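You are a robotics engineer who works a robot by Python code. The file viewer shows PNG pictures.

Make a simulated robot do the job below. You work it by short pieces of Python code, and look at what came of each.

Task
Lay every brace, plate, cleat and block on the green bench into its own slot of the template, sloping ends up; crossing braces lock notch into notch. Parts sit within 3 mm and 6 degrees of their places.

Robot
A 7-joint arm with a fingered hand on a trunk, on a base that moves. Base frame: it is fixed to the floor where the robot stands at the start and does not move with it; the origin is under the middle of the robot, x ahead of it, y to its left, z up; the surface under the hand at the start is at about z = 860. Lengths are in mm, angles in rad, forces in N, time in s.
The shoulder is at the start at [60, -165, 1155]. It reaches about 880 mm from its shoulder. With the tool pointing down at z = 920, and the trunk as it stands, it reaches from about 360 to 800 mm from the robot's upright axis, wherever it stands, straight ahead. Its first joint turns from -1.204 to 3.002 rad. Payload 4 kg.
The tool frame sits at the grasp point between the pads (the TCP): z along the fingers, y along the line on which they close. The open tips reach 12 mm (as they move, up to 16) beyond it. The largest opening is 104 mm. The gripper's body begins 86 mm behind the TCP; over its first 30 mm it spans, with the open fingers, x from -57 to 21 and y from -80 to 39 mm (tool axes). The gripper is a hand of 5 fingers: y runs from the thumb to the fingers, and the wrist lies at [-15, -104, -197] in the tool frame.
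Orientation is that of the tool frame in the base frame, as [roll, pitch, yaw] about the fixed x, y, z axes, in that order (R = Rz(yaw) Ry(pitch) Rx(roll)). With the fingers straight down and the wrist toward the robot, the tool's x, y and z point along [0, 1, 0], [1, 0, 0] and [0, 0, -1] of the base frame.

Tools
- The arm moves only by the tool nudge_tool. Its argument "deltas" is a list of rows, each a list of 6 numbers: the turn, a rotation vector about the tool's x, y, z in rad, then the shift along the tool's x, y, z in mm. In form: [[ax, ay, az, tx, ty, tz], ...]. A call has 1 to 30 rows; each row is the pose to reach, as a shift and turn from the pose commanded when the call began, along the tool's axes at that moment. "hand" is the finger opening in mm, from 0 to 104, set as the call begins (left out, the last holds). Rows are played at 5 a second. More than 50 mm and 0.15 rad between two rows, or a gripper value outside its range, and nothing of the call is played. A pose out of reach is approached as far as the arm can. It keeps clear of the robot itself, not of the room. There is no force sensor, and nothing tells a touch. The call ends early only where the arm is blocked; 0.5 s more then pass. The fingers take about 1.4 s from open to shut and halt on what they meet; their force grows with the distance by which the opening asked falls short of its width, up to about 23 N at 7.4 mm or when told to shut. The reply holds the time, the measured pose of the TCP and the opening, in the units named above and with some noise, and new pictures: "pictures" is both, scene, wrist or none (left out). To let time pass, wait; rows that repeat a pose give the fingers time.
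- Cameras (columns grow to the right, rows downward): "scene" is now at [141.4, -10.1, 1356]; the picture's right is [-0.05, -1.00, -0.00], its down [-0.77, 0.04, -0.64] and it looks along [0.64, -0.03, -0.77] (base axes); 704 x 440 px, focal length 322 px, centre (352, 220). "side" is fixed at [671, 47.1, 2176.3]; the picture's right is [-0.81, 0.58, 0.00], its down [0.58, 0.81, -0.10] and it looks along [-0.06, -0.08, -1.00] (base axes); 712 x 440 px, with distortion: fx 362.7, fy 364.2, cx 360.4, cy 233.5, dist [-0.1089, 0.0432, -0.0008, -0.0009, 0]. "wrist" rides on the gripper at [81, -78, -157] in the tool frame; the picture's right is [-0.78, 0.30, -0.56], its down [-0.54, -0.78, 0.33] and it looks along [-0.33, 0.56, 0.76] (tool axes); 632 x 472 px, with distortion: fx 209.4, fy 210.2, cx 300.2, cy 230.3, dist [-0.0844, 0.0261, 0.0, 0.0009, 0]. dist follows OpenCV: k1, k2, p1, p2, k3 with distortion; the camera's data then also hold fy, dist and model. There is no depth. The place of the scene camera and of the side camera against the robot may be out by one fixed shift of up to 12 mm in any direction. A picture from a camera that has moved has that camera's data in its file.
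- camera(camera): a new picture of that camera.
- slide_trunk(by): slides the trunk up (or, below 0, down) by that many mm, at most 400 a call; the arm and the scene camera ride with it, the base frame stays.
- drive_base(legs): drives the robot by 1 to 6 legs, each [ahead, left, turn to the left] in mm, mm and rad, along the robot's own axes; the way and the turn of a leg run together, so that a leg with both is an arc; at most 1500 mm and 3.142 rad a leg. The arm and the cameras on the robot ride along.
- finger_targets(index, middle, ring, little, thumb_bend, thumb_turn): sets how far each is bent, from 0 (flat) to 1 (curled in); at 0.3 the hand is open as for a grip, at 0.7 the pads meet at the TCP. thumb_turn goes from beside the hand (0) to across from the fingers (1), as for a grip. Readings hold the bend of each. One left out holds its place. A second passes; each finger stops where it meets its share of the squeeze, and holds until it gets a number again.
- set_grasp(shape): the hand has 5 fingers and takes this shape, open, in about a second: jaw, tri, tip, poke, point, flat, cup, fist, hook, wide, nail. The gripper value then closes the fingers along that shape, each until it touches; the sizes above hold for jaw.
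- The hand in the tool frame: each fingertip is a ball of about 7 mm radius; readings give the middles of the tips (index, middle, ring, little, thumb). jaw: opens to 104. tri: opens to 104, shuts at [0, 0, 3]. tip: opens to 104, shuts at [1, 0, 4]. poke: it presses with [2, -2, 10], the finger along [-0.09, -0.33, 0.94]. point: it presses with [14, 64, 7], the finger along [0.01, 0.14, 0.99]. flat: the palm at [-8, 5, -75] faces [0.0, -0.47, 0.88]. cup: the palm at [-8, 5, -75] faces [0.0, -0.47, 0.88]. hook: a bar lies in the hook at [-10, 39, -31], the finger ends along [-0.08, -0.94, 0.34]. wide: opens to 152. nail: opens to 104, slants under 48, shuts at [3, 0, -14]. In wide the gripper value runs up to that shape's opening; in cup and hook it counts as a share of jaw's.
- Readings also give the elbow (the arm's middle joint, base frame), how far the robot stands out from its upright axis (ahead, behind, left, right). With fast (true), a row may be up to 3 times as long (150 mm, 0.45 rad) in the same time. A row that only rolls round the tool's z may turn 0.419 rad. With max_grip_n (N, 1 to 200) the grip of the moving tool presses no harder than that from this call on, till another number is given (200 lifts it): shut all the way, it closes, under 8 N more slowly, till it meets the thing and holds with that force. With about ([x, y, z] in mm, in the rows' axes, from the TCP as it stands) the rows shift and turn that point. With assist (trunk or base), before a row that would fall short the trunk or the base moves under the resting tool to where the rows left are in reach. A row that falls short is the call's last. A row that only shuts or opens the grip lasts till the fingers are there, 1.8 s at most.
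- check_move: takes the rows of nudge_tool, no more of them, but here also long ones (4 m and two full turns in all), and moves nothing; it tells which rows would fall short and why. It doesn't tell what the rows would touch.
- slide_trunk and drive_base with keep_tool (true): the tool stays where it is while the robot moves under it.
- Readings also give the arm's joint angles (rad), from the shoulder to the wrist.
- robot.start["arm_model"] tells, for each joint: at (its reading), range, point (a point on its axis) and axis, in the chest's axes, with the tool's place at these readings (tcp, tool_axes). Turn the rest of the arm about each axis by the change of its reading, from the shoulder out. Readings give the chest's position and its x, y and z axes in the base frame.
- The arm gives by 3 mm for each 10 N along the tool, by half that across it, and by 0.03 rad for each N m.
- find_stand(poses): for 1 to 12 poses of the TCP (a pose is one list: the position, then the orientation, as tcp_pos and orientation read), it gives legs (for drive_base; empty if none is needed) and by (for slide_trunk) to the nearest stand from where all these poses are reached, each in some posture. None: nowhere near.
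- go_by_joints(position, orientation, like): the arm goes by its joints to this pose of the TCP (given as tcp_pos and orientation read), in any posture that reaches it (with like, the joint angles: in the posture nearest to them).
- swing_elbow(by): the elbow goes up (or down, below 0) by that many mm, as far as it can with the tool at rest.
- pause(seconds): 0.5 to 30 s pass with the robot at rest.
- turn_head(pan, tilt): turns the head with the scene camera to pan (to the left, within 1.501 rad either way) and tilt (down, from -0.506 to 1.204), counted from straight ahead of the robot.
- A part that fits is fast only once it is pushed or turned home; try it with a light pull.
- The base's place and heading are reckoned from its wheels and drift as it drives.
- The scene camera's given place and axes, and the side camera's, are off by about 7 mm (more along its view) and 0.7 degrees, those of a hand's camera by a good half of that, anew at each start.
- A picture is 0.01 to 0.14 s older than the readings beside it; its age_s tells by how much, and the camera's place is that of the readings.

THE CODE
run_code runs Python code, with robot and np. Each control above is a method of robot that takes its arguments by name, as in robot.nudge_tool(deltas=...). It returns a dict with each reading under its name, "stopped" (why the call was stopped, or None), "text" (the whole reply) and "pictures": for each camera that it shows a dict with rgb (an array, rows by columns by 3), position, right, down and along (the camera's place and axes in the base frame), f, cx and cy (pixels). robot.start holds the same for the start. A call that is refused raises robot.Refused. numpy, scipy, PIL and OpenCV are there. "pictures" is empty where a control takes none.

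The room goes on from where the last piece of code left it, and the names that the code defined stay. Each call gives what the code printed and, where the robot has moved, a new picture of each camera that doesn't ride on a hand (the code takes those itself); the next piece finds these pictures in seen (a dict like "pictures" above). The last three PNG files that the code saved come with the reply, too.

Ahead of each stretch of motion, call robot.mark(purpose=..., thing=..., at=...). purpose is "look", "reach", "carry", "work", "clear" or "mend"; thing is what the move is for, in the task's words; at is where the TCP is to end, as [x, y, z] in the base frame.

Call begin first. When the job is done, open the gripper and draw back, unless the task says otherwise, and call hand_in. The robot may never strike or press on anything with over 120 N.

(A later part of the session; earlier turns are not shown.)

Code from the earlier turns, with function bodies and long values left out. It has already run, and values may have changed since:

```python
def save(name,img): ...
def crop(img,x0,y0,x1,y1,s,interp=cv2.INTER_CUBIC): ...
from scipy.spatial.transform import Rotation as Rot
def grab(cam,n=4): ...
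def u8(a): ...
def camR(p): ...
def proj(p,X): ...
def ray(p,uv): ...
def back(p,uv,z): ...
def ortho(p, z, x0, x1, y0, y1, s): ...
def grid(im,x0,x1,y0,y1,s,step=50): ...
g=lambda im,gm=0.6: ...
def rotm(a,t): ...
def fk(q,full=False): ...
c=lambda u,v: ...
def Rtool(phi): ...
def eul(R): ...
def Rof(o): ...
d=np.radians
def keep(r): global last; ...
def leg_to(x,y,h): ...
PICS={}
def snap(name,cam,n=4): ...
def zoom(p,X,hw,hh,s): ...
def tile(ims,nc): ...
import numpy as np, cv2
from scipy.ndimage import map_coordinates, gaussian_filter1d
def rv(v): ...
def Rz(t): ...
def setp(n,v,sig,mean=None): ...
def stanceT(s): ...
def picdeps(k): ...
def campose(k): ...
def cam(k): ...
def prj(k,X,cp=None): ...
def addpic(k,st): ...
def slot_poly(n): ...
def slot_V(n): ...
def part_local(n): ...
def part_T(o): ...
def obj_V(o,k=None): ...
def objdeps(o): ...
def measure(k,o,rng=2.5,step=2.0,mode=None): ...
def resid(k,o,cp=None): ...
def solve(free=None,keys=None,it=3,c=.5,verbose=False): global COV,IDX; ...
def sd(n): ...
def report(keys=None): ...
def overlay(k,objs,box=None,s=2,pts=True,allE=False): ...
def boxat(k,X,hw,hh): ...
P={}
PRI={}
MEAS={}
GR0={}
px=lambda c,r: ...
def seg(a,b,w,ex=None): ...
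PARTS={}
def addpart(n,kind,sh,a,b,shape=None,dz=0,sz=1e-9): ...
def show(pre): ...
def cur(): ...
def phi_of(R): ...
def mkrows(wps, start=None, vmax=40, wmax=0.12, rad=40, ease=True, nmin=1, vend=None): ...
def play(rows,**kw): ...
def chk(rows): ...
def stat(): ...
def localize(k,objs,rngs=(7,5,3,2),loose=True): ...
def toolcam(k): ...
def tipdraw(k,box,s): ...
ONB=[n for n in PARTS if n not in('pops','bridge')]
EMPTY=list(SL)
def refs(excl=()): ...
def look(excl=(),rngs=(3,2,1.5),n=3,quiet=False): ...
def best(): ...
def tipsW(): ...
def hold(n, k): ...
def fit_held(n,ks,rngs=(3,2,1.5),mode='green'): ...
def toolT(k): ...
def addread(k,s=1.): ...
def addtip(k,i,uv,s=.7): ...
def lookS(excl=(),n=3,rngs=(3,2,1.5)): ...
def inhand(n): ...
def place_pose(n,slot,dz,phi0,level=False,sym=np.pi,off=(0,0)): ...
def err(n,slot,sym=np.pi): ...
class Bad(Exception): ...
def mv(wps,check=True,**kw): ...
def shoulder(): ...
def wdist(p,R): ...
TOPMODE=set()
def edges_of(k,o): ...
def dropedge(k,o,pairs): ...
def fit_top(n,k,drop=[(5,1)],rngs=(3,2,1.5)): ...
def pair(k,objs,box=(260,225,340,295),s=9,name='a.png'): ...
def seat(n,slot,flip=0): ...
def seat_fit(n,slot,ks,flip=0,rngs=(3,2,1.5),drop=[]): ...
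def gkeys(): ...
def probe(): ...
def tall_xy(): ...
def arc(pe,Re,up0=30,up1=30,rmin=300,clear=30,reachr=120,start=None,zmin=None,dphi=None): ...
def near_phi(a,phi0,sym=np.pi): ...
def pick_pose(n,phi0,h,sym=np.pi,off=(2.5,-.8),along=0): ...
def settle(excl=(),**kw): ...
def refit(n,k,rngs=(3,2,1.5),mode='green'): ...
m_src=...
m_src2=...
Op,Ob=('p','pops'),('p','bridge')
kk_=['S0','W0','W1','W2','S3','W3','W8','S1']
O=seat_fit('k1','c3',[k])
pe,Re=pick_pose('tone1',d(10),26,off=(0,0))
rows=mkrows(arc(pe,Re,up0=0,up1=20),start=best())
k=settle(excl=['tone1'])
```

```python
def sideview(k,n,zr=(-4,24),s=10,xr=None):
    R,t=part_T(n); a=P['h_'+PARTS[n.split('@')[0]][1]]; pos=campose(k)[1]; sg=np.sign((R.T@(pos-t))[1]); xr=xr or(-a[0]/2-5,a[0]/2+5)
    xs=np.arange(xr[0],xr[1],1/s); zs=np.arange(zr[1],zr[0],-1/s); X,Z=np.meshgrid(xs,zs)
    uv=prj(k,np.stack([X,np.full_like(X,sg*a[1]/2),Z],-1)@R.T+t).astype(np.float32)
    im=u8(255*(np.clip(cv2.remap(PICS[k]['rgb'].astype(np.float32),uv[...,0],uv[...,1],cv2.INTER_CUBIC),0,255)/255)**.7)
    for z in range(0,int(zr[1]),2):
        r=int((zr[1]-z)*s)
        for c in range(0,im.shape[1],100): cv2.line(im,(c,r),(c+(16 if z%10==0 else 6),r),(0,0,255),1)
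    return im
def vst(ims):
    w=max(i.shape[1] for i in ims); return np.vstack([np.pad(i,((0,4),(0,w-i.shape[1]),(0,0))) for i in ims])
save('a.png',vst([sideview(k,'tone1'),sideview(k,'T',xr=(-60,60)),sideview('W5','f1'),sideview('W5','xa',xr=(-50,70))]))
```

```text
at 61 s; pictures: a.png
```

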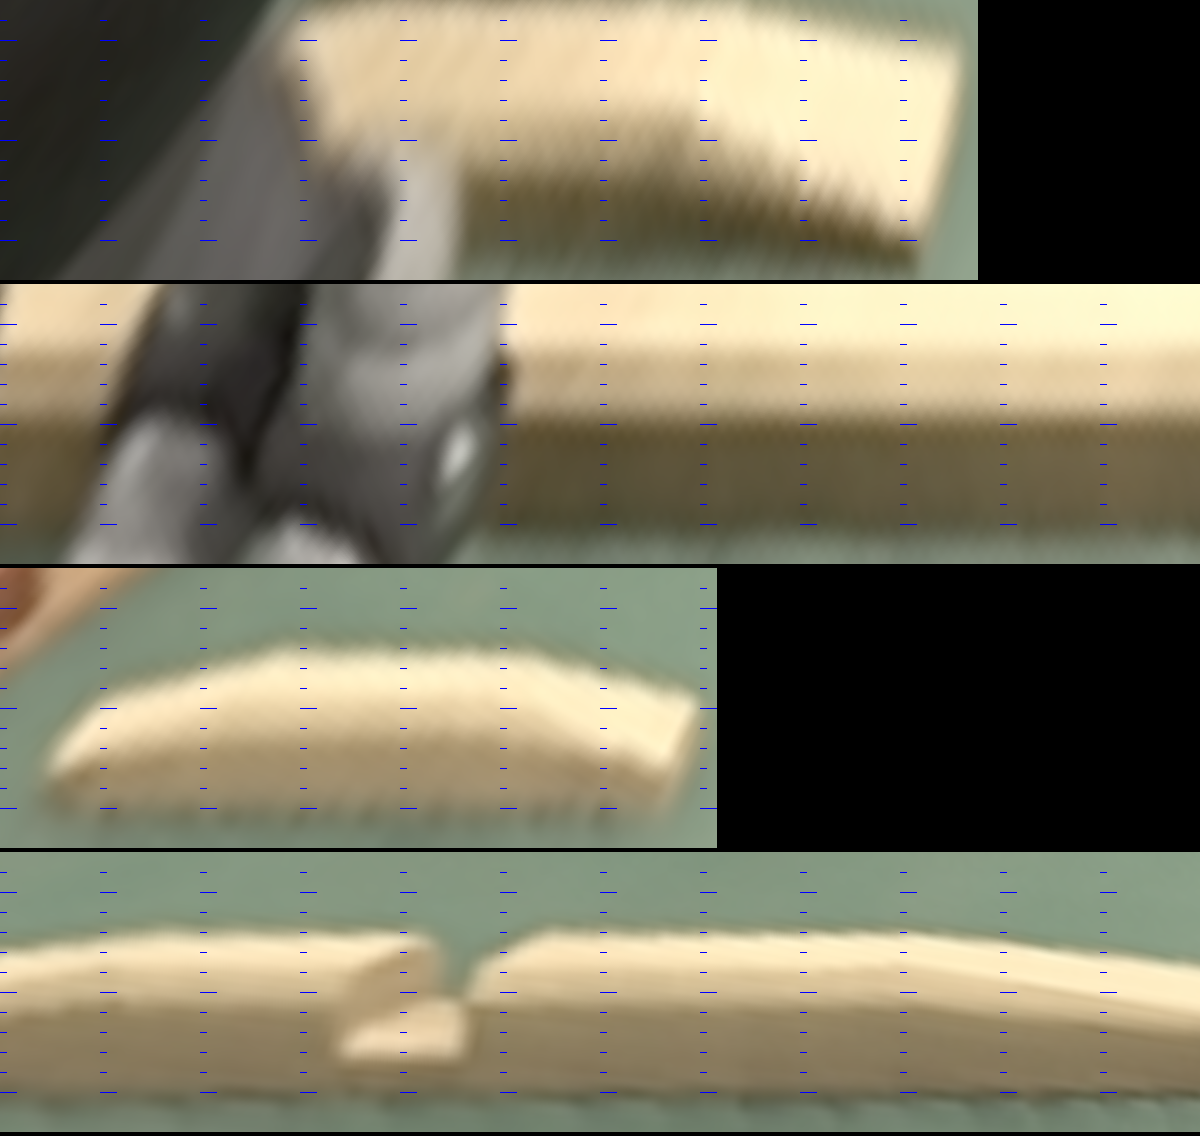

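```python
def part_local(n):
    kd,sh=PARTS[n]; a=P['h_'+sh]; L,w,H=a[0]/2,a[1]/2,a[2]
    if kd=='box': return np.array([[x,y,z] for z in(0,H) for x,y in((-L,-w),(L,-w),(L,w),(-L,w))])
    if kd=='trap': return np.array([[x,y,z] for z in(0,H) for x,y in((-L,-w),(L,-w),(a[3]/2,w),(-a[3]/2,w))])
    he,sl,fv,ft=a[3],a[4],a[5],a[6]; V=[]
    for s in(-1,1):
        for y in(-w,w): V+=[[s*L,y,0],[s*L,y,he],[s*(L-sl),y,H*fv],[s*(L-sl),y*ft,H]]
    return np.array(V)
for sh,w_ in dict(XA=8.5,XB=10.7,xa=6.8,xb=9,T=12.5,tone=7.5,fl=6.8,fs=6.8,sh=12).items():
    a=P['h_'+sh].copy(); a[1]=w_
    if sh=='sh': setp('h_sh',[*a[:5],.999,.999],[1,1,1,1,3,1e-9,1e-9])
    else: setp('h_'+sh,[*a[:5],.72,.55],[3,1,2,1,.15*a[0],.02,.15])
WK=[k_ for k_ in PICS if 'p_'+k_ in P and k_ not in('W7','W20','W25','D1')]
def remeasure_parts(rng=1.5):
    for (k_,o_) in list(MEAS):
        if o_[0]=='p' and '@' not in o_[1] and o_[1] not in('pops','bridge'): measure(k_,o_,rng)
hs=['h_'+s_ for s_ in('XA','XB','xa','xb','T','tone','fl','fs','k','tail','neck')]
for it in range(2):
    remeasure_parts(2 if it==0 else 1.5); solve(free=hs+['o_'+n for n in ONB],keys=[q for q in gkeys() if q[1][0]=='p'],it=2,c=.4)
show(('h_',))
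pair(k,[('p','tone1'),('p','T')],(200,160,350,320),5)
```

```text
h_XA [388.744   8.689  14.936   4.889  69.6     0.72    0.771] +- [0.61 0.25 0.08 0.16 0.82 0.02 0.06]
h_XB [388.771  11.128  15.021   4.904  68.407   0.727   0.734] +- [0.54 0.15 0.08 0.16 0.9  0.02 0.03]
h_xa [195.568   6.451  12.336   4.593  58.301   0.727   0.597] +- [0.32 0.13 0.13 0.11 0.49 0.02 0.06]
h_xb [194.083   9.557  12.556   4.544  57.685   0.72    0.652] +- [0.42 0.14 0.43 0.17 1.8  0.02 0.09]
h_T [275.645  11.316  17.68    6.078  68.754   0.806   0.373] +- [0.32 0.04 0.27 0.1  0.68 0.01 0.06]
h_tone [87.596  6.    12.991  5.721 26.16   0.741  0.674] +- [0.17 0.06 0.13 0.09 0.38 0.02 0.04]
h_fl [61.565  6.285  9.815  5.09  18.175  0.72   0.872] +- [0.23 0.14 0.15 0.18 0.59 0.02 0.06]
h_fs [46.355  6.658 10.631  5.111 13.46   0.72   0.554] +- [0.5  0.55 0.24 0.4  0.97 0.02 0.13]
h_k [14.677 15.542  7.603] +- [0.15 0.13 0.1 ]
h_tail [71.514 17.844 98.131] +- [0.03 0.05 0.08]
h_neck [63.138 35.792 79.737] +- [0.26 0.61 2.85]
at 61 s; pictures: a.png
```

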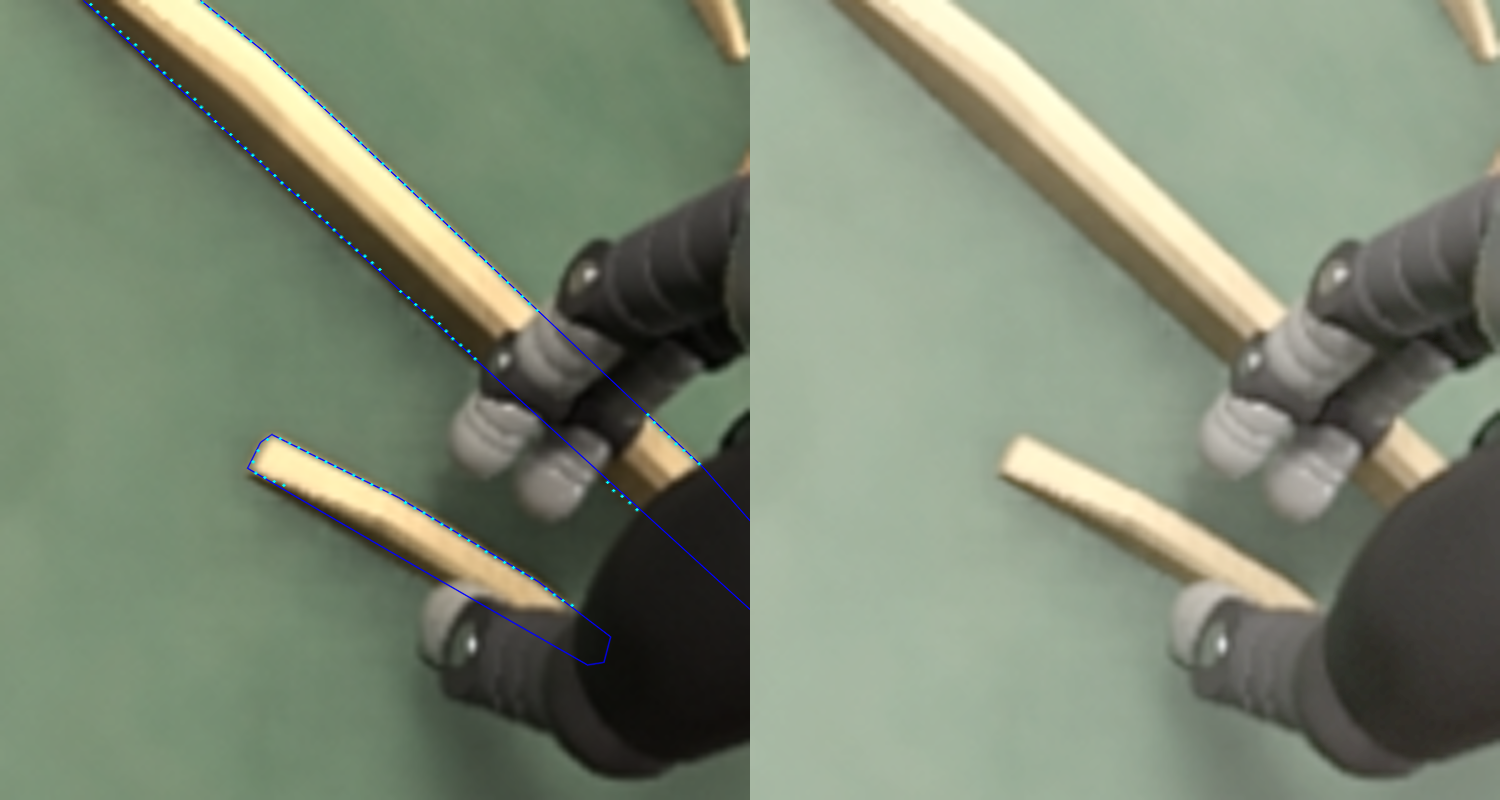

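```python
FB=[[0,1,2,10,9,8],[4,5,6,14,13,12],[2,3,11,10],[6,7,15,14],[1,2,3],[9,10,11],[5,6,7],[13,14,15],[3,7,15,11],[1,3,7,5],[9,11,15,13],[0,1,5,4],[8,9,13,12],[0,4,12,8]]
FX=[[0,1,2,3],[4,5,6,7],[0,1,5,4],[1,2,6,5],[2,3,7,6],[3,0,4,7]]
def mesh_edges(k,o):
    V=obj_V(o,k); pos=campose(k)[1]; F=FB if len(V)==16 else FX; C=V.mean(0); ed={}
    for f in F:
        Q=V[f]; c=Q.mean(0); n=np.cross(Q-c,np.roll(Q,-1,0)-c).sum(0); ar=np.linalg.norm(n)
        n=n/max(ar,1e-9); n*=np.sign(n@(c-C)); v=(pos-c)/np.linalg.norm(pos-c)
        for a,b in zip(f,f[1:]+f[:1]): ed.setdefault((min(a,b),max(a,b)),[]).append((n,n@v,c))
    out=[]
    for e,(f1,f2) in ed.items():
        v1,v2=f1[1]>0,f2[1]>0
        if v1!=v2: out.append((e,'sil',(f1 if v1 else f2)[2]))
        elif v1 and v2 and abs(f1[0][2]-f2[0][2])>.25:
            # crease: the more upward face is the brighter one, counted as inside
            if min(f1[1],f2[1])>.12: out.append((e,'cre',(f1 if f1[0][2]>f2[0][2] else f2)[2]))
    return V,out
def measure2(k,o,rng=1.5,step=1.5,gmin=7):
    p=PICS[k]; V,E=mesh_edges(k,o); cp=campose(k); R,pos=cp; Hh,Ww=p['lum'].shape; out=[]; rgb=p['rgb'].astype(np.float32); C=V.mean(0)
    for (i,j),typ,fc in E:
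        s0=np.linspace(0,1,41); X=V[i]+s0[:,None]*(V[j]-V[i]); cc=(X-pos)@R.T; ok=(cc[:,2]>20)&(np.hypot(cc[:,0],cc[:,1])<2.1*cc[:,2])
        if ok.sum()<2: continue
        s0=s0[ok]; uv=prj(k,X[ok],cp); ar=np.r_[0,np.cumsum(np.linalg.norm(np.diff(uv,axis=0),axis=1))]
        if ar[-1]<3: continue
        mg=min(1.8,ar[-1]/2); n=max(1,int((ar[-1]-2*mg)/step)+1); s=np.interp(np.linspace(mg,ar[-1]-mg,n) if n>1 else [ar[-1]/2],ar,s0)
        X=V[i]+s[:,None]*(V[j]-V[i]); uv=prj(k,X,cp); t=prj(k,X+1e-3*(V[j]-V[i]),cp)-uv; t/=np.linalg.norm(t,axis=1)[:,None]; nn=np.c_[t[:,1],-t[:,0]]
        din=(C if typ=='sil' else fc)-X; din/=np.linalg.norm(din,axis=-1,keepdims=True)
        nn*=-np.sign(((prj(k,X+.3*din,cp)-uv)*nn).sum(1))[:,None]
        ok=(uv[:,0]>5)&(uv[:,0]<Ww-6)&(uv[:,1]>5)&(uv[:,1]<Hh-6)
        if not ok.any(): continue
        s,uv,t,nn=s[ok],uv[ok],t[ok],nn[ok]; ds=np.arange(-rng-3,rng+3.01,.25)
        G=uv[:,None,None,:]+ds[None,:,None,None]*nn[:,None,None,:]+np.array([-1,0,1.])[None,None,:,None]*t[:,None,None,:]
        col=cv2.remap(rgb,G[...,0].reshape(len(s),-1).astype(np.float32),G[...,1].reshape(len(s),-1).astype(np.float32),cv2.INTER_CUBIC,borderMode=cv2.BORDER_REPLICATE).reshape(len(s),len(ds),3,3).mean(2)
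        lum=(col[...,0]+col[...,1])/2; g=-gaussian_filter1d(lum,1.6,axis=1,order=1)*4
        lower=(V[i,2]+V[j,2])/2-V[:,2].min()<.25*(V[:,2].max()-V[:,2].min())
        if typ=='sil' and (lower or PARTS[o[1].split('@')[0]][1] in('tail','neck','bridge')):
            m=np.abs(ds)<=.8; sgn=np.sign(np.median(g[:,m].sum(1))) if not lower else -1
            g=g*sgn
        gi=np.where(np.abs(ds)<=rng,g*np.exp(-.5*(ds/(1.2*rng))**2),-1e9).argmax(1); a=np.arange(len(s))
        for _ in range(2): gi=np.clip(gi+(g[a,gi+1]>g[a,gi]).astype(int)-(g[a,gi-1]>g[a,gi]).astype(int),8,len(ds)-9)
        pk=(g[a,gi]>=g[a,gi-1])&(g[a,gi]>=g[a,gi+1])
        den=g[a,gi-1]-2*g[a,gi]+g[a,gi+1]; off=ds[gi]+.25*np.clip(.5*(g[a,gi-1]-g[a,gi+1])/np.minimum(den,-1e-6),-1,1)
        ci=col[a,gi-6]; co=col[a,gi+8]; wood=lambda c:(c[:,0]>=c[:,1]-2)&(c[:,0]-c[:,2]>.16*c[:,0]+2)
        ok=pk&(g[a,gi]>gmin)&wood(ci)&(np.abs(off)<rng+.2)&(wood(col[a,gi+5]) if typ=='cre' else ~wood(co)|((g[a,gi]>40)))
        if ok.any(): out.append(np.c_[np.full(ok.sum(),i),np.full(ok.sum(),j),s[ok],(uv+off[:,None]*nn)[ok],nn[ok],np.full(ok.sum(),0 if (typ=='sil' and lower) else 1)])
    if out: MEAS[(k,o)]=np.vstack(out); ALLMODE.add((k,o))
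    else: MEAS.pop((k,o),None)
    return MEAS.get((k,o))
ALLMODE=set()
def resid(k,o,cp=None):
    m=MEAS[(k,o)]; V=obj_V(o,k); X=V[m[:,0].astype(int)]*(1-m[:,2:3])+V[m[:,1].astype(int)]*m[:,2:3]; b=P['b_'+PICS[k]['cam']]
    return ((prj(k,X,cp)-m[:,3:5])*m[:,5:7]).sum(1)+(b[0] if o[0]=='s' else b[0]*(2*m[:,7]-1) if m.shape[1]>7 else b[1])
_edges_of2=edges_of
def edges_of(k,o):
    if (k,o) in ALLMODE and (k,o) not in TOPMODE:
        V,E=mesh_edges(k,o); return V,[e[0] for e in E]
    return _edges_of2(k,o)
def shape_fit(sh,names,pics=None,its=(2,1.5,1.2),maxd=520):
    keys=[]
    for k_ in pics or [k_ for k_ in PICS if 'p_'+k_ in P and k_ not in('W7','W20','W25') and PICS[k_]['cam']!='side']:
        for n in names:
            if k_ in UNTIL.get(n,PICS) and np.linalg.norm(campose(k_)[1]-part_T(n)[1])<(maxd if k_[0]=='W' else 750): keys.append((k_,('p',n)))
    for rng in its:
        for q in keys: measure2(*q,rng)
        solve(free=['h_'+sh]+['o_'+n for n in names],keys=keys,c=.35,it=2)
    print(sh,P['h_'+sh].round(2),sd('h_'+sh).round(2),len([q for q in keys if q in MEAS]),'views')
UNTIL={}
P['h_tone'][:]=[87.3,7.3,13,5,26,.7,.55]; P['h_T'][:]=[275.5,12.3,16.5,5.5,68,.7,.55]
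for sh in('tone','T','fl'): PRI['h_'+sh][1][5]=.1
shape_fit('tone',['tone1','tone2']); shape_fit('T',['T']); shape_fit('fl',['f1','f2'])
pair(k,[('p','tone1'),('p','T')],(200,160,350,320),5); pair('W5',[('p','tone1'),('p','T')],(160,310,410,440),3,'b.png')
```

```text
tone [87.11  8.1  12.06  4.26 25.44  0.81  0.63] [0.15 0.05 0.03 0.06 0.25 0.   0.01] 21 views
T [276.3   13.08  16.     3.94  68.83   0.77   0.64] [0.55 0.02 0.03 0.05 0.36 0.   0.  ] 26 views
fl [62.19  7.31  9.89  4.86 19.03  0.69  0.82] [0.27 0.15 0.09 0.14 0.5  0.1  0.03] 16 views
at 61 s; pictures: a.png, b.png
```

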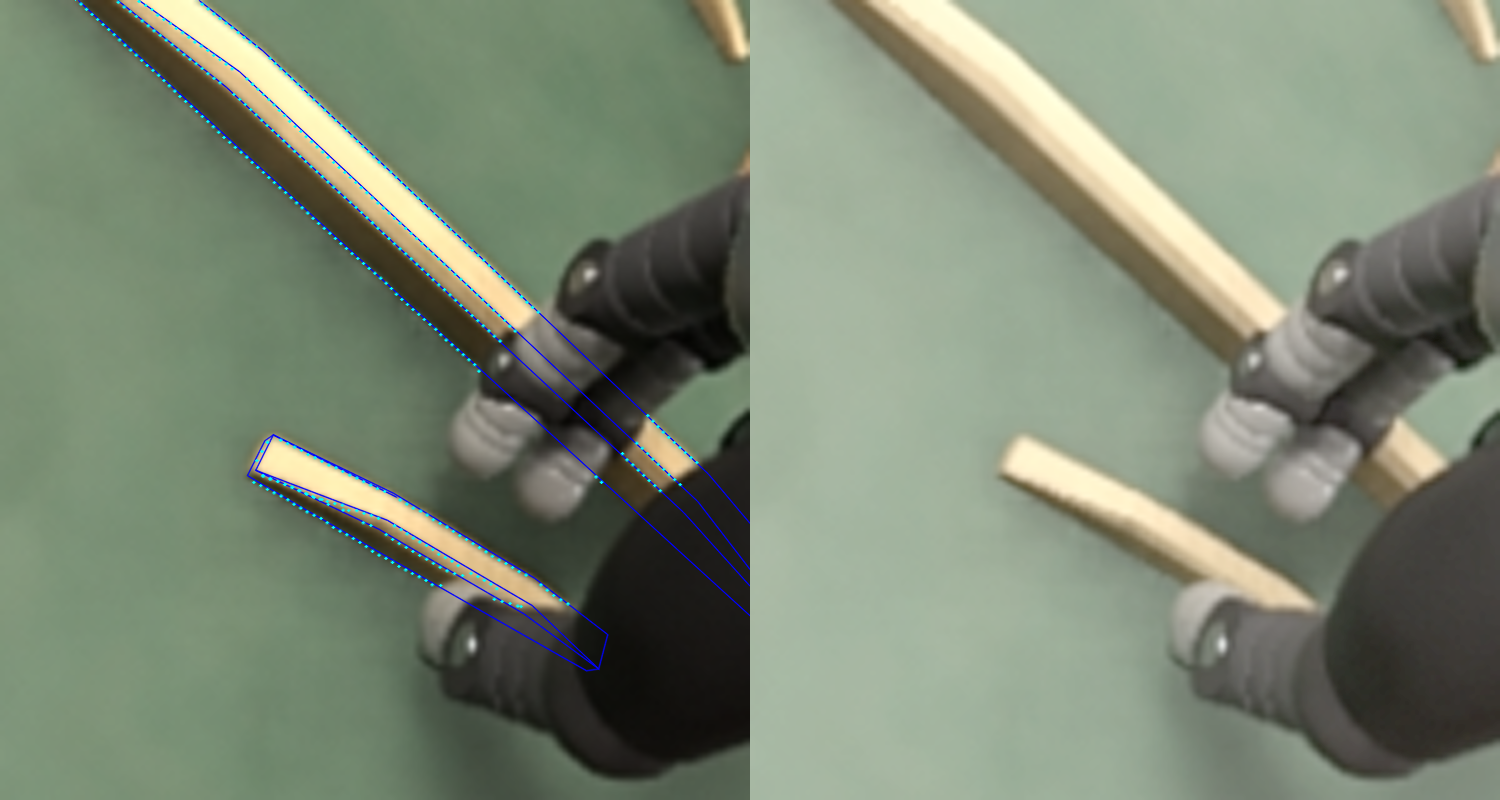

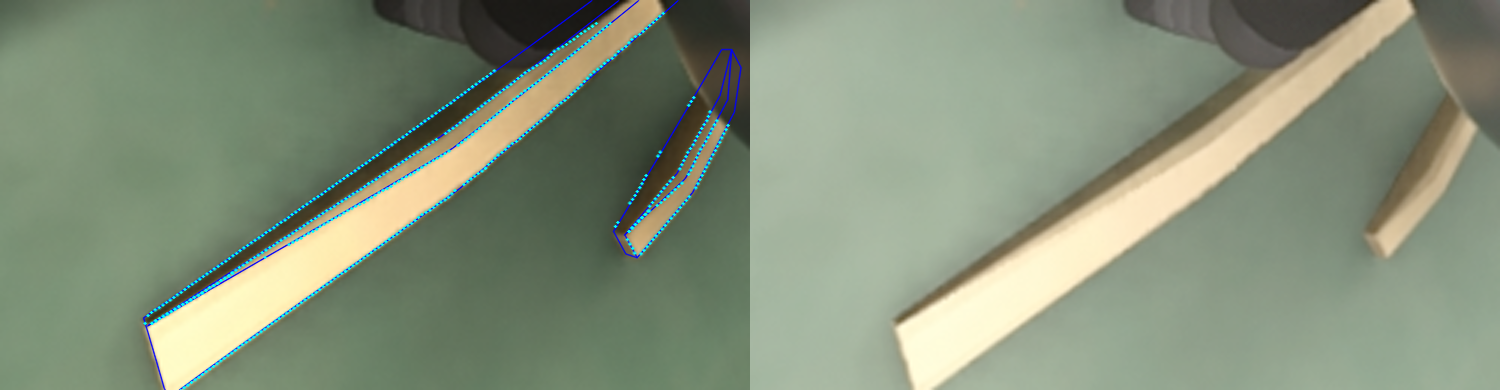

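```python
def setshape(sh,slot,H,sl,w=None):
    s=P['s_'+slot]; setp('h_'+sh,[s[3]-.6,w or s[4]-.6,H,4,sl,.77,.64],[.3,.1,.5,.1,3,.015,.02])
setshape('tone','toneF',12,26,8); setshape('T','T',16,69,13); setshape('fl','flN',10,18.5,7); setshape('fs','fsN',10,14,7)
setshape('XA','X1',15,70,8.6); setshape('XB','X2',15,70,11); setshape('xa','x1',12,58,7); setshape('xb','x2',12,58,9)
setp('h_sh',[55.8,12,6,4,17,.999,.999],[.3,.1,.3,.2,3,1e-9,1e-9]); setp('h_k',[15.9,15.9,7.2],[.1,.1,.4])
for sh,ns in dict(tone=['tone1','tone2'],T=['T'],fl=['f1','f2'],fs=['f3','f4'],XA=['XA'],XB=['XB'],xa=['xa'],xb=['xb']).items(): shape_fit(sh,ns,its=(1.5,1.2),maxd=600)
def refit2(n,k,rngs=(2.5,1.5,1.2)):
    O=('p',n); old=P['o_'+n].copy()
    for rng in rngs:
        measure2(k,O,rng); solve(free=['o_'+n],keys=[(k,O)],c=max(.35,rng/4))
    print('refit',n,(P['o_'+n]-old)[:3].round(3),end=' '); report([(k,O)])
refit2('tone1',k)
pe,Re=pick_pose('tone1',d(10),12.8,off=(0,0))
mv([(pe+[0,0,8],Re),(pe,Re)],vmax=7,rad=0); stat(); print('z over bench',cur()[0][2]-P['bz'][0])
r=play([[0,0,0,0,0,0]],hand=0,max_grip_n=8); stat()
kg=look(excl=['tone1']); refit2('tone1',kg); hold('tone1',kg); print(P['g_tone1'],Rot.from_matrix(GR0['tone1']).as_euler('xyz'))
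pair(kg,[('p','tone1')],(230,210,350,320),6)
```

```text
tone [87.2   8.04 12.07  4.13 25.38  0.8   0.64] [0.14 0.05 0.03 0.05 0.24 0.   0.01] 24 views
T [276.33  13.08  16.     3.95  68.84   0.77   0.64] [0.26 0.02 0.03 0.05 0.31 0.   0.  ] 33 views
fl [62.17  6.99  9.82  4.15 18.77  0.82  0.71] [0.21 0.07 0.08 0.08 0.39 0.01 0.01] 17 views
fs [45.84  7.04  9.92  3.99 14.88  0.79  0.65] [0.3  0.1  0.26 0.1  0.8  0.01 0.02] 6 views
XA [390.32   9.07  14.79   4.05  69.05   0.84   0.8 ] [0.29 0.08 0.06 0.06 0.54 0.   0.01] 12 views
XB [390.3   11.22  14.89   4.05  69.55   0.8    0.75] [0.3  0.09 0.05 0.09 1.01 0.   0.01] 8 views
xa [195.35   7.22  12.69   4.75  57.11   0.81   0.64] [0.22 0.04 0.04 0.04 0.3  0.   0.01] 11 views
xb [195.48   9.07  12.46   4.06  60.4    0.79   0.68] [0.28 0.08 0.28 0.08 2.02 0.01 0.02] 8 views
refit tone1 [-0.473  0.297 -0.001] W29/p n137 0.22
t 62.1 tcp [ 482.5 -200.2  872.2] phi 10.68 zaxis [ 0.004 -0.004] open 19.8 q [ 1.39  2.48 -1.9   2.19  1.55 -0.49 -0.2 ] elbow [95.5, -231.4, 1211.5]
  tips [[9.1, 16.6, 4.2], [-9.2, 17.5, 4.8], [-24.3, -7.1, -54.3], [-36.1, -8.3, -62.2], [-0.3, -18.2, 3.5]]
z over bench 12.112792241098987
t 63.6 tcp [ 482.4 -200.2  872.2] phi 10.68 zaxis [ 0.004 -0.004] open 0.6 q [ 1.39  2.48 -1.9   2.19  1.55 -0.49 -0.2 ] elbow [92.7, -228.7, 1209.1]
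  tips [[8.9, 7.8, 4.0], [-8.9, 7.5, 4.0], [-24.8, -6.3, -60.1], [-36.3, -7.8, -65.4], [0.3, -11.3, 3.0]]
W30 corr [-0.98 -0.56 -0.61] [0.8 1.2 0.3] sd [0.09 0.12 0.09] W30/p n583 0.30
refit tone1 [-1.143 -0.716 -0.057] W30/p n127 0.28
[ 0.327 -0.774 12.694  0.     0.     0.   ] [-3.141  0.004  0.057]
at 64 s; pictures: scene, side, a.png
```

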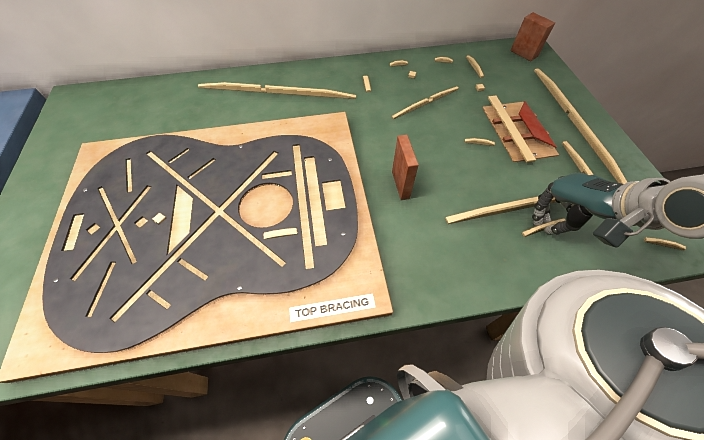

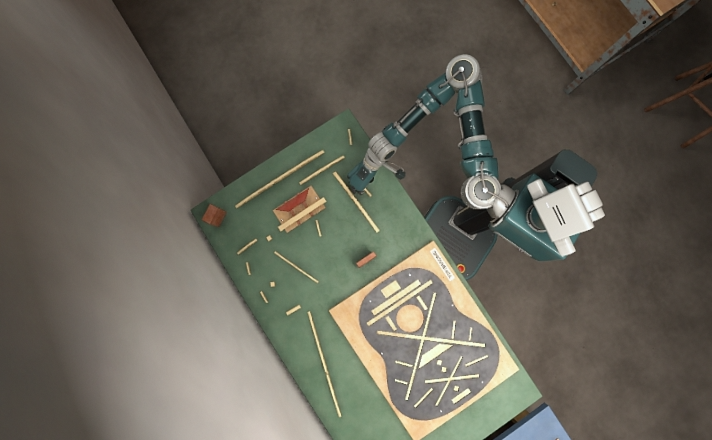

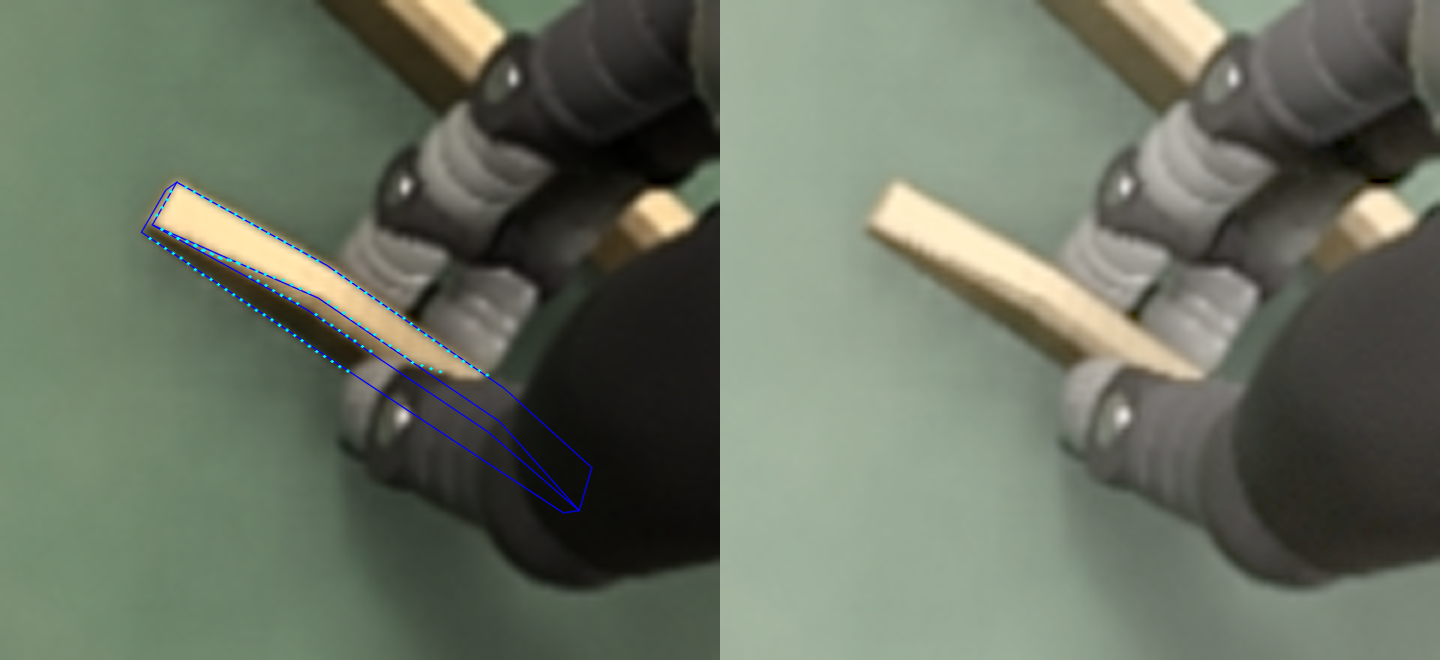

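```python
UNTIL['tone1']=[k_ for k_ in PICS if k_!=kg]; UNTIL['sh2']=['S0','W0','W1','W2','S1','S3','W3','W4','W5']; MEAS.pop((kg,('p','tone1')))
def lifted(n,kg):
    # forget the refit made after closing; keep the bench pose for the global fit
    for q in list(MEAS):
        if q[1]==('p',n): MEAS.pop(q)
lifted('tone1',kg); lifted('k1',None); lifted('sh2',None)
robot.mark(purpose='carry',thing='near side brace',at=[*P['s_toneN'][:2],893])
play([[0,0,0,0,0,-z] for z in(4,12,22,32,40)]); stat()
k=settle(); ks=lookS()
def fit_held2(n,ks,rngs=(2.5,1.5,1.2),sig=None):
    G=('g',n)
    if sig is not None: PRI['g_'+n][0][:]=P['g_'+n]; PRI['g_'+n][1][:]=sig
    for rng in rngs:
        for k in ks: measure2(k,G,rng,1.2)
        solve(free=['g_'+n],keys=[(k,G) for k in ks],c=max(.35,rng/4))
    Rg,tg=inhand(n); e=Rot.from_matrix(Rg@np.diag([1,-1,-1]) if Rg[0,0]>0 else Rg@np.diag([-1,1,-1])).as_rotvec()
    print('in hand',tg.round(2),'rot',(e*1000).round(0),'sd',sd('g_'+n)[:3].round(2),(sd('g_'+n)[3:]*1000).round(0),end=' '); report([(k,G) for k in ks])
fit_held2('tone1',[k,ks],sig=[2,2,1,.1,.05,.05])
pair(k,[('g','tone1')],(230,210,350,320),6); pair(ks,[('g','tone1')],boxat(ks,best()[0],35,28),10,'b.png')
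```

```text
t 65.1 tcp [ 481.6 -200.6  913. ] phi 10.56 zaxis [-0.001  0.002] open 0.0 q [ 1.35  2.52 -1.75  2.22  1.68 -0.58 -0.25] elbow [82.8, -224.2, 1223.2]
  tips [[7.8, 7.9, 4.8], [-7.9, 7.6, 3.4], [-25.0, -5.4, -64.7], [-36.6, -4.5, -71.8], [0.3, -11.3, 3.0]]
W31 corr [-1.2  -0.93 -0.64] [ 0.4  0.4 -0.2] sd [0.08 0.13 0.1 ] W31/p n591 0.26
in hand [-0.56 -1.67 12.88] rot [62. -2. 57.] sd [0.38 0.28 0.56] [11. 16.  9.] W31/g n147 0.18; S14/g n109 0.43
at 66 s; pictures: scene, side, a.png, b.png
```

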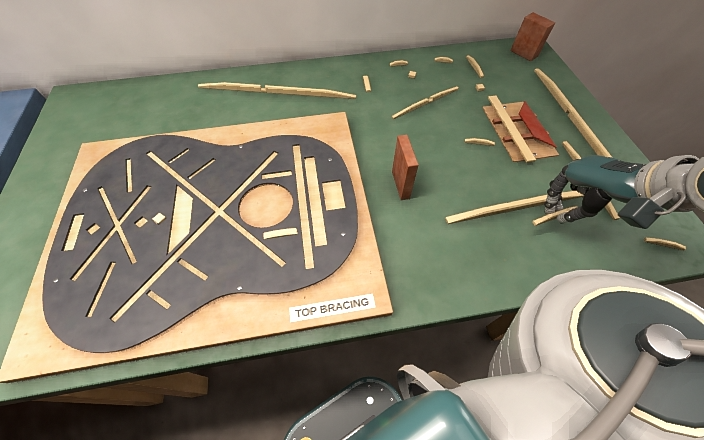

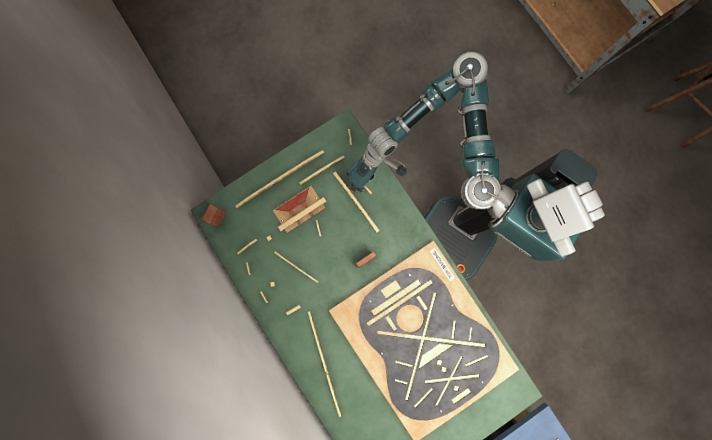

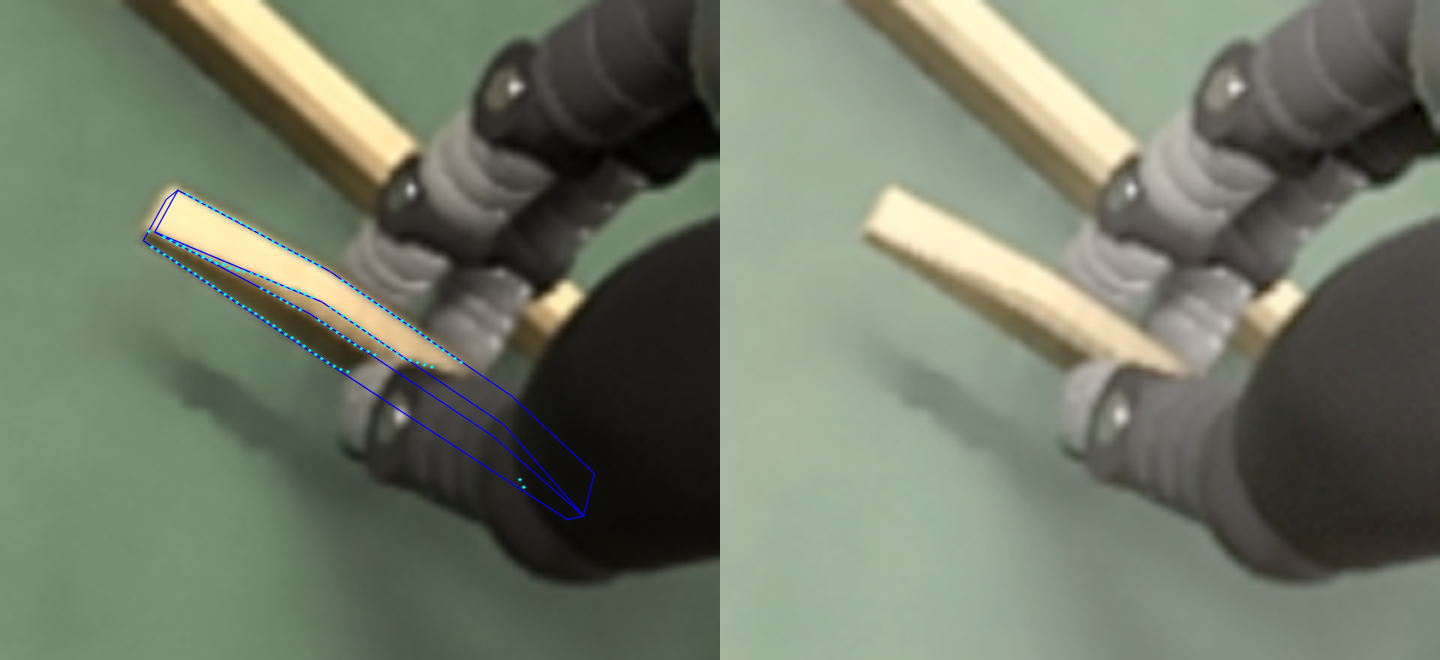

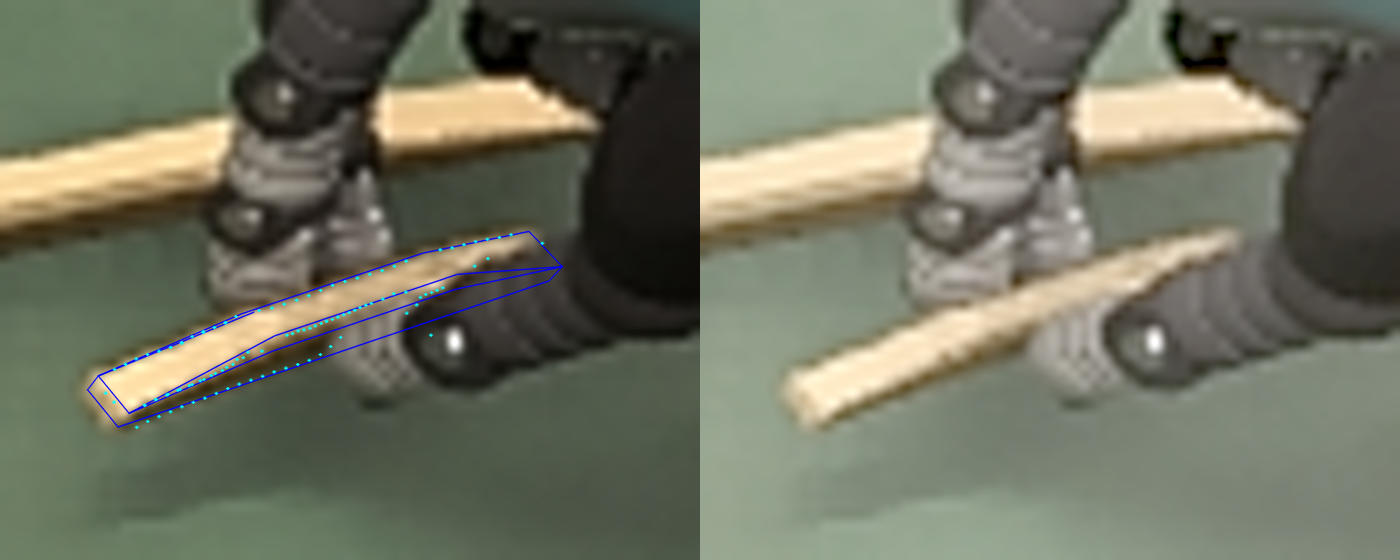

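```python
import inspect
M2=r'''
def measure2(k,o,rng=1.5,step=1.5,gmin=7):
    p=PICS[k]; V,E=mesh_edges(k,o); cp=campose(k); R,pos=cp; Hh,Ww=p['lum'].shape; out=[]; rgb=p['rgb'].astype(np.float32); C=V.mean(0)
    VL=part_local(o[1].split('@')[0]); dark=PARTS[o[1].split('@')[0]][1] in('tail','neck','bridge')
    for (i,j),typ,fc in E:
        if (i,j) in SKIP.get(o[0],()) : continue
        s0=np.linspace(0,1,41); X=V[i]+s0[:,None]*(V[j]-V[i]); cc=(X-pos)@R.T; ok=(cc[:,2]>20)&(np.hypot(cc[:,0],cc[:,1])<2.1*cc[:,2])
        if ok.sum()<2: continue
        s0=s0[ok]; uv=prj(k,X[ok],cp); ar=np.r_[0,np.cumsum(np.linalg.norm(np.diff(uv,axis=0),axis=1))]
        if ar[-1]<3: continue
        isend=abs(VL[i,0]-VL[j,0])<1e-6; st_=step/2 if isend else step
        mg=min(1.8,ar[-1]/2); n=max(1,int((ar[-1]-2*mg)/st_)+1); s=np.interp(np.linspace(mg,ar[-1]-mg,n) if n>1 else [ar[-1]/2],ar,s0)
        X=V[i]+s[:,None]*(V[j]-V[i]); uv=prj(k,X,cp); t=prj(k,X+1e-3*(V[j]-V[i]),cp)-uv; t/=np.linalg.norm(t,axis=1)[:,None]; nn=np.c_[t[:,1],-t[:,0]]
        din=(C if typ=='sil' else fc)-X; din/=np.linalg.norm(din,axis=-1,keepdims=True)
        nn*=-np.sign(((prj(k,X+.3*din,cp)-uv)*nn).sum(1))[:,None]
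        ok=(uv[:,0]>5)&(uv[:,0]<Ww-6)&(uv[:,1]>5)&(uv[:,1]<Hh-6)
        if p['cam']=='wrist': ok&=~handmask(k,uv,X)
        if not ok.any(): continue
        s,uv,t,nn=s[ok],uv[ok],t[ok],nn[ok]; ds=np.arange(-rng-3,rng+3.01,.25)
        G=uv[:,None,None,:]+ds[None,:,None,None]*nn[:,None,None,:]+np.array([-1,0,1.])[None,None,:,None]*t[:,None,None,:]
        col=cv2.remap(rgb,G[...,0].reshape(len(s),-1).astype(np.float32),G[...,1].reshape(len(s),-1).astype(np.float32),cv2.INTER_CUBIC,borderMode=cv2.BORDER_REPLICATE).reshape(len(s),len(ds),3,3).mean(2)
        lum=(col[...,0]+col[...,1])/2; g=-gaussian_filter1d(lum,1.6,axis=1,order=1)*4; sgn=1
        lower=min(VL[i,2],VL[j,2])<1e-6
        if typ=='sil' and (lower or dark):
            if dark: sgn=np.sign(np.median(g[:,np.abs(ds)<=.8].sum(1)))
            else:
                m=np.abs(ds)<=rng+.3; neg=np.median((-g[:,m]).max(1)); sgn=-1 if neg>gmin else 1
                if sgn==1:
                    # a lit end or side: take it only if the whole face is bright
                    if not (isend and np.median(lum[:,np.argmin(np.abs(ds+1))])>1.25*np.median(lum[:,-3])): continue
            g=g*sgn
        gi=np.where(np.abs(ds)<=rng,g*np.exp(-.5*(ds/(1.2*rng))**2),-1e9).argmax(1); a=np.arange(len(s))
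        for _ in range(2): gi=np.clip(gi+(g[a,gi+1]>g[a,gi]).astype(int)-(g[a,gi-1]>g[a,gi]).astype(int),8,len(ds)-9)
        pk=(g[a,gi]>=g[a,gi-1])&(g[a,gi]>=g[a,gi+1])
        den=g[a,gi-1]-2*g[a,gi]+g[a,gi+1]; off=ds[gi]+.25*np.clip(.5*(g[a,gi-1]-g[a,gi+1])/np.minimum(den,-1e-6),-1,1)
        ci=col[a,gi-6]; co=col[a,gi+8]; wood=lambda c:(c[:,0]>=c[:,1]-2)&(c[:,0]-c[:,2]>.16*c[:,0]+2)
        ok=pk&(g[a,gi]>gmin)&wood(ci)&(np.abs(off)<rng+.2)&(wood(col[a,gi+6]) if typ=='cre' else ~wood(co)|((g[a,gi]>40)))
        if ok.any(): out.append(np.c_[np.full(ok.sum(),i),np.full(ok.sum(),j),s[ok],(uv+off[:,None]*nn)[ok],nn[ok],np.full(ok.sum(),(sgn+1)/2)])
    if out: MEAS[(k,o)]=np.vstack(out); ALLMODE.add((k,o))
    else: MEAS.pop((k,o),None)
    return MEAS.get((k,o))
'''
SKIP={}
HP=np.array([[350,194],[378,188],[420,218],[490,270],[632,290],[632,472],[440,472],[424,364],[400,352],[376,302],[345,326],[328,334],[317,322],[317,295],[326,272],[345,256],[365,248],[345,222]],np.int32)
HM=np.zeros((472,632),np.uint8); cv2.fillPoly(HM,[HP],1); HM=cv2.dilate(HM,np.ones((3,3),np.uint8))
def handmask(k,uv,X):
    m=HM[np.clip(uv[:,1].round().astype(int),0,471),np.clip(uv[:,0].round().astype(int),0,631)]>0
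    Rt,pt=toolT(k); tip=Rt@np.array(PICS[k]['read']['fingertips'][4])+pt; c=prj(k,tip); e=np.array([335,305.]); v=e-c
    s=np.clip(((uv-c)@v)/(v@v),0,1); dd=np.linalg.norm(uv-(c+s[:,None]*v),axis=1)
    return m|(dd<10.5+5*np.minimum(1,3*s))
exec(M2)
fit_held2('tone1',[k,ks]); pair(k,[('g','tone1')],(230,210,350,320),6,'b.png')
pe,Re=place_pose('tone1','toneN',9,d(76))
mv(arc(pe,Re,up0=0,up1=20)); stat(); k=settle(excl=['toneN']); ks=lookS(excl=['toneN']); err('tone1','toneN')
pair(k,[('g','tone1'),('s','toneN')],(230,210,350,320),6); pair(ks,[('g','tone1'),('s','toneN')],boxat(ks,best()[0],35,40),10,'c.png')
```

```text
in hand [-0.11 -1.67 12.81] rot [ 57. -10.  60.] sd [0.22 0.25 0.48] [11. 12.  7.] W31/g n144 0.16; S14/g n108 0.39
t 72.3 tcp [515.3 547.8 898.7] phi 79.32 zaxis [0.002 0.   ] open 0.0 q [ 1.24  0.2  -1.42  1.72  0.97 -1.12  0.49] elbow [570.4, 128.9, 1062.6]
  tips [[8.3, 7.7, 3.8], [-7.9, 7.6, 3.4], [-25.3, -4.3, -64.7], [-36.6, -4.5, -71.8], [0.3, -11.3, 3.0]]
W32 corr [-0.41 -1.06  0.28] [ 1.4 -0.6  0.6] sd [0.08 0.04 0.16] W32/s n536 0.15
ERR along -1.71 across -0.28 height 6.48 yaw -1.9 mrad; pitch -13 roll 56
at 73 s; pictures: scene, side, b.png, a.png, c.png
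```

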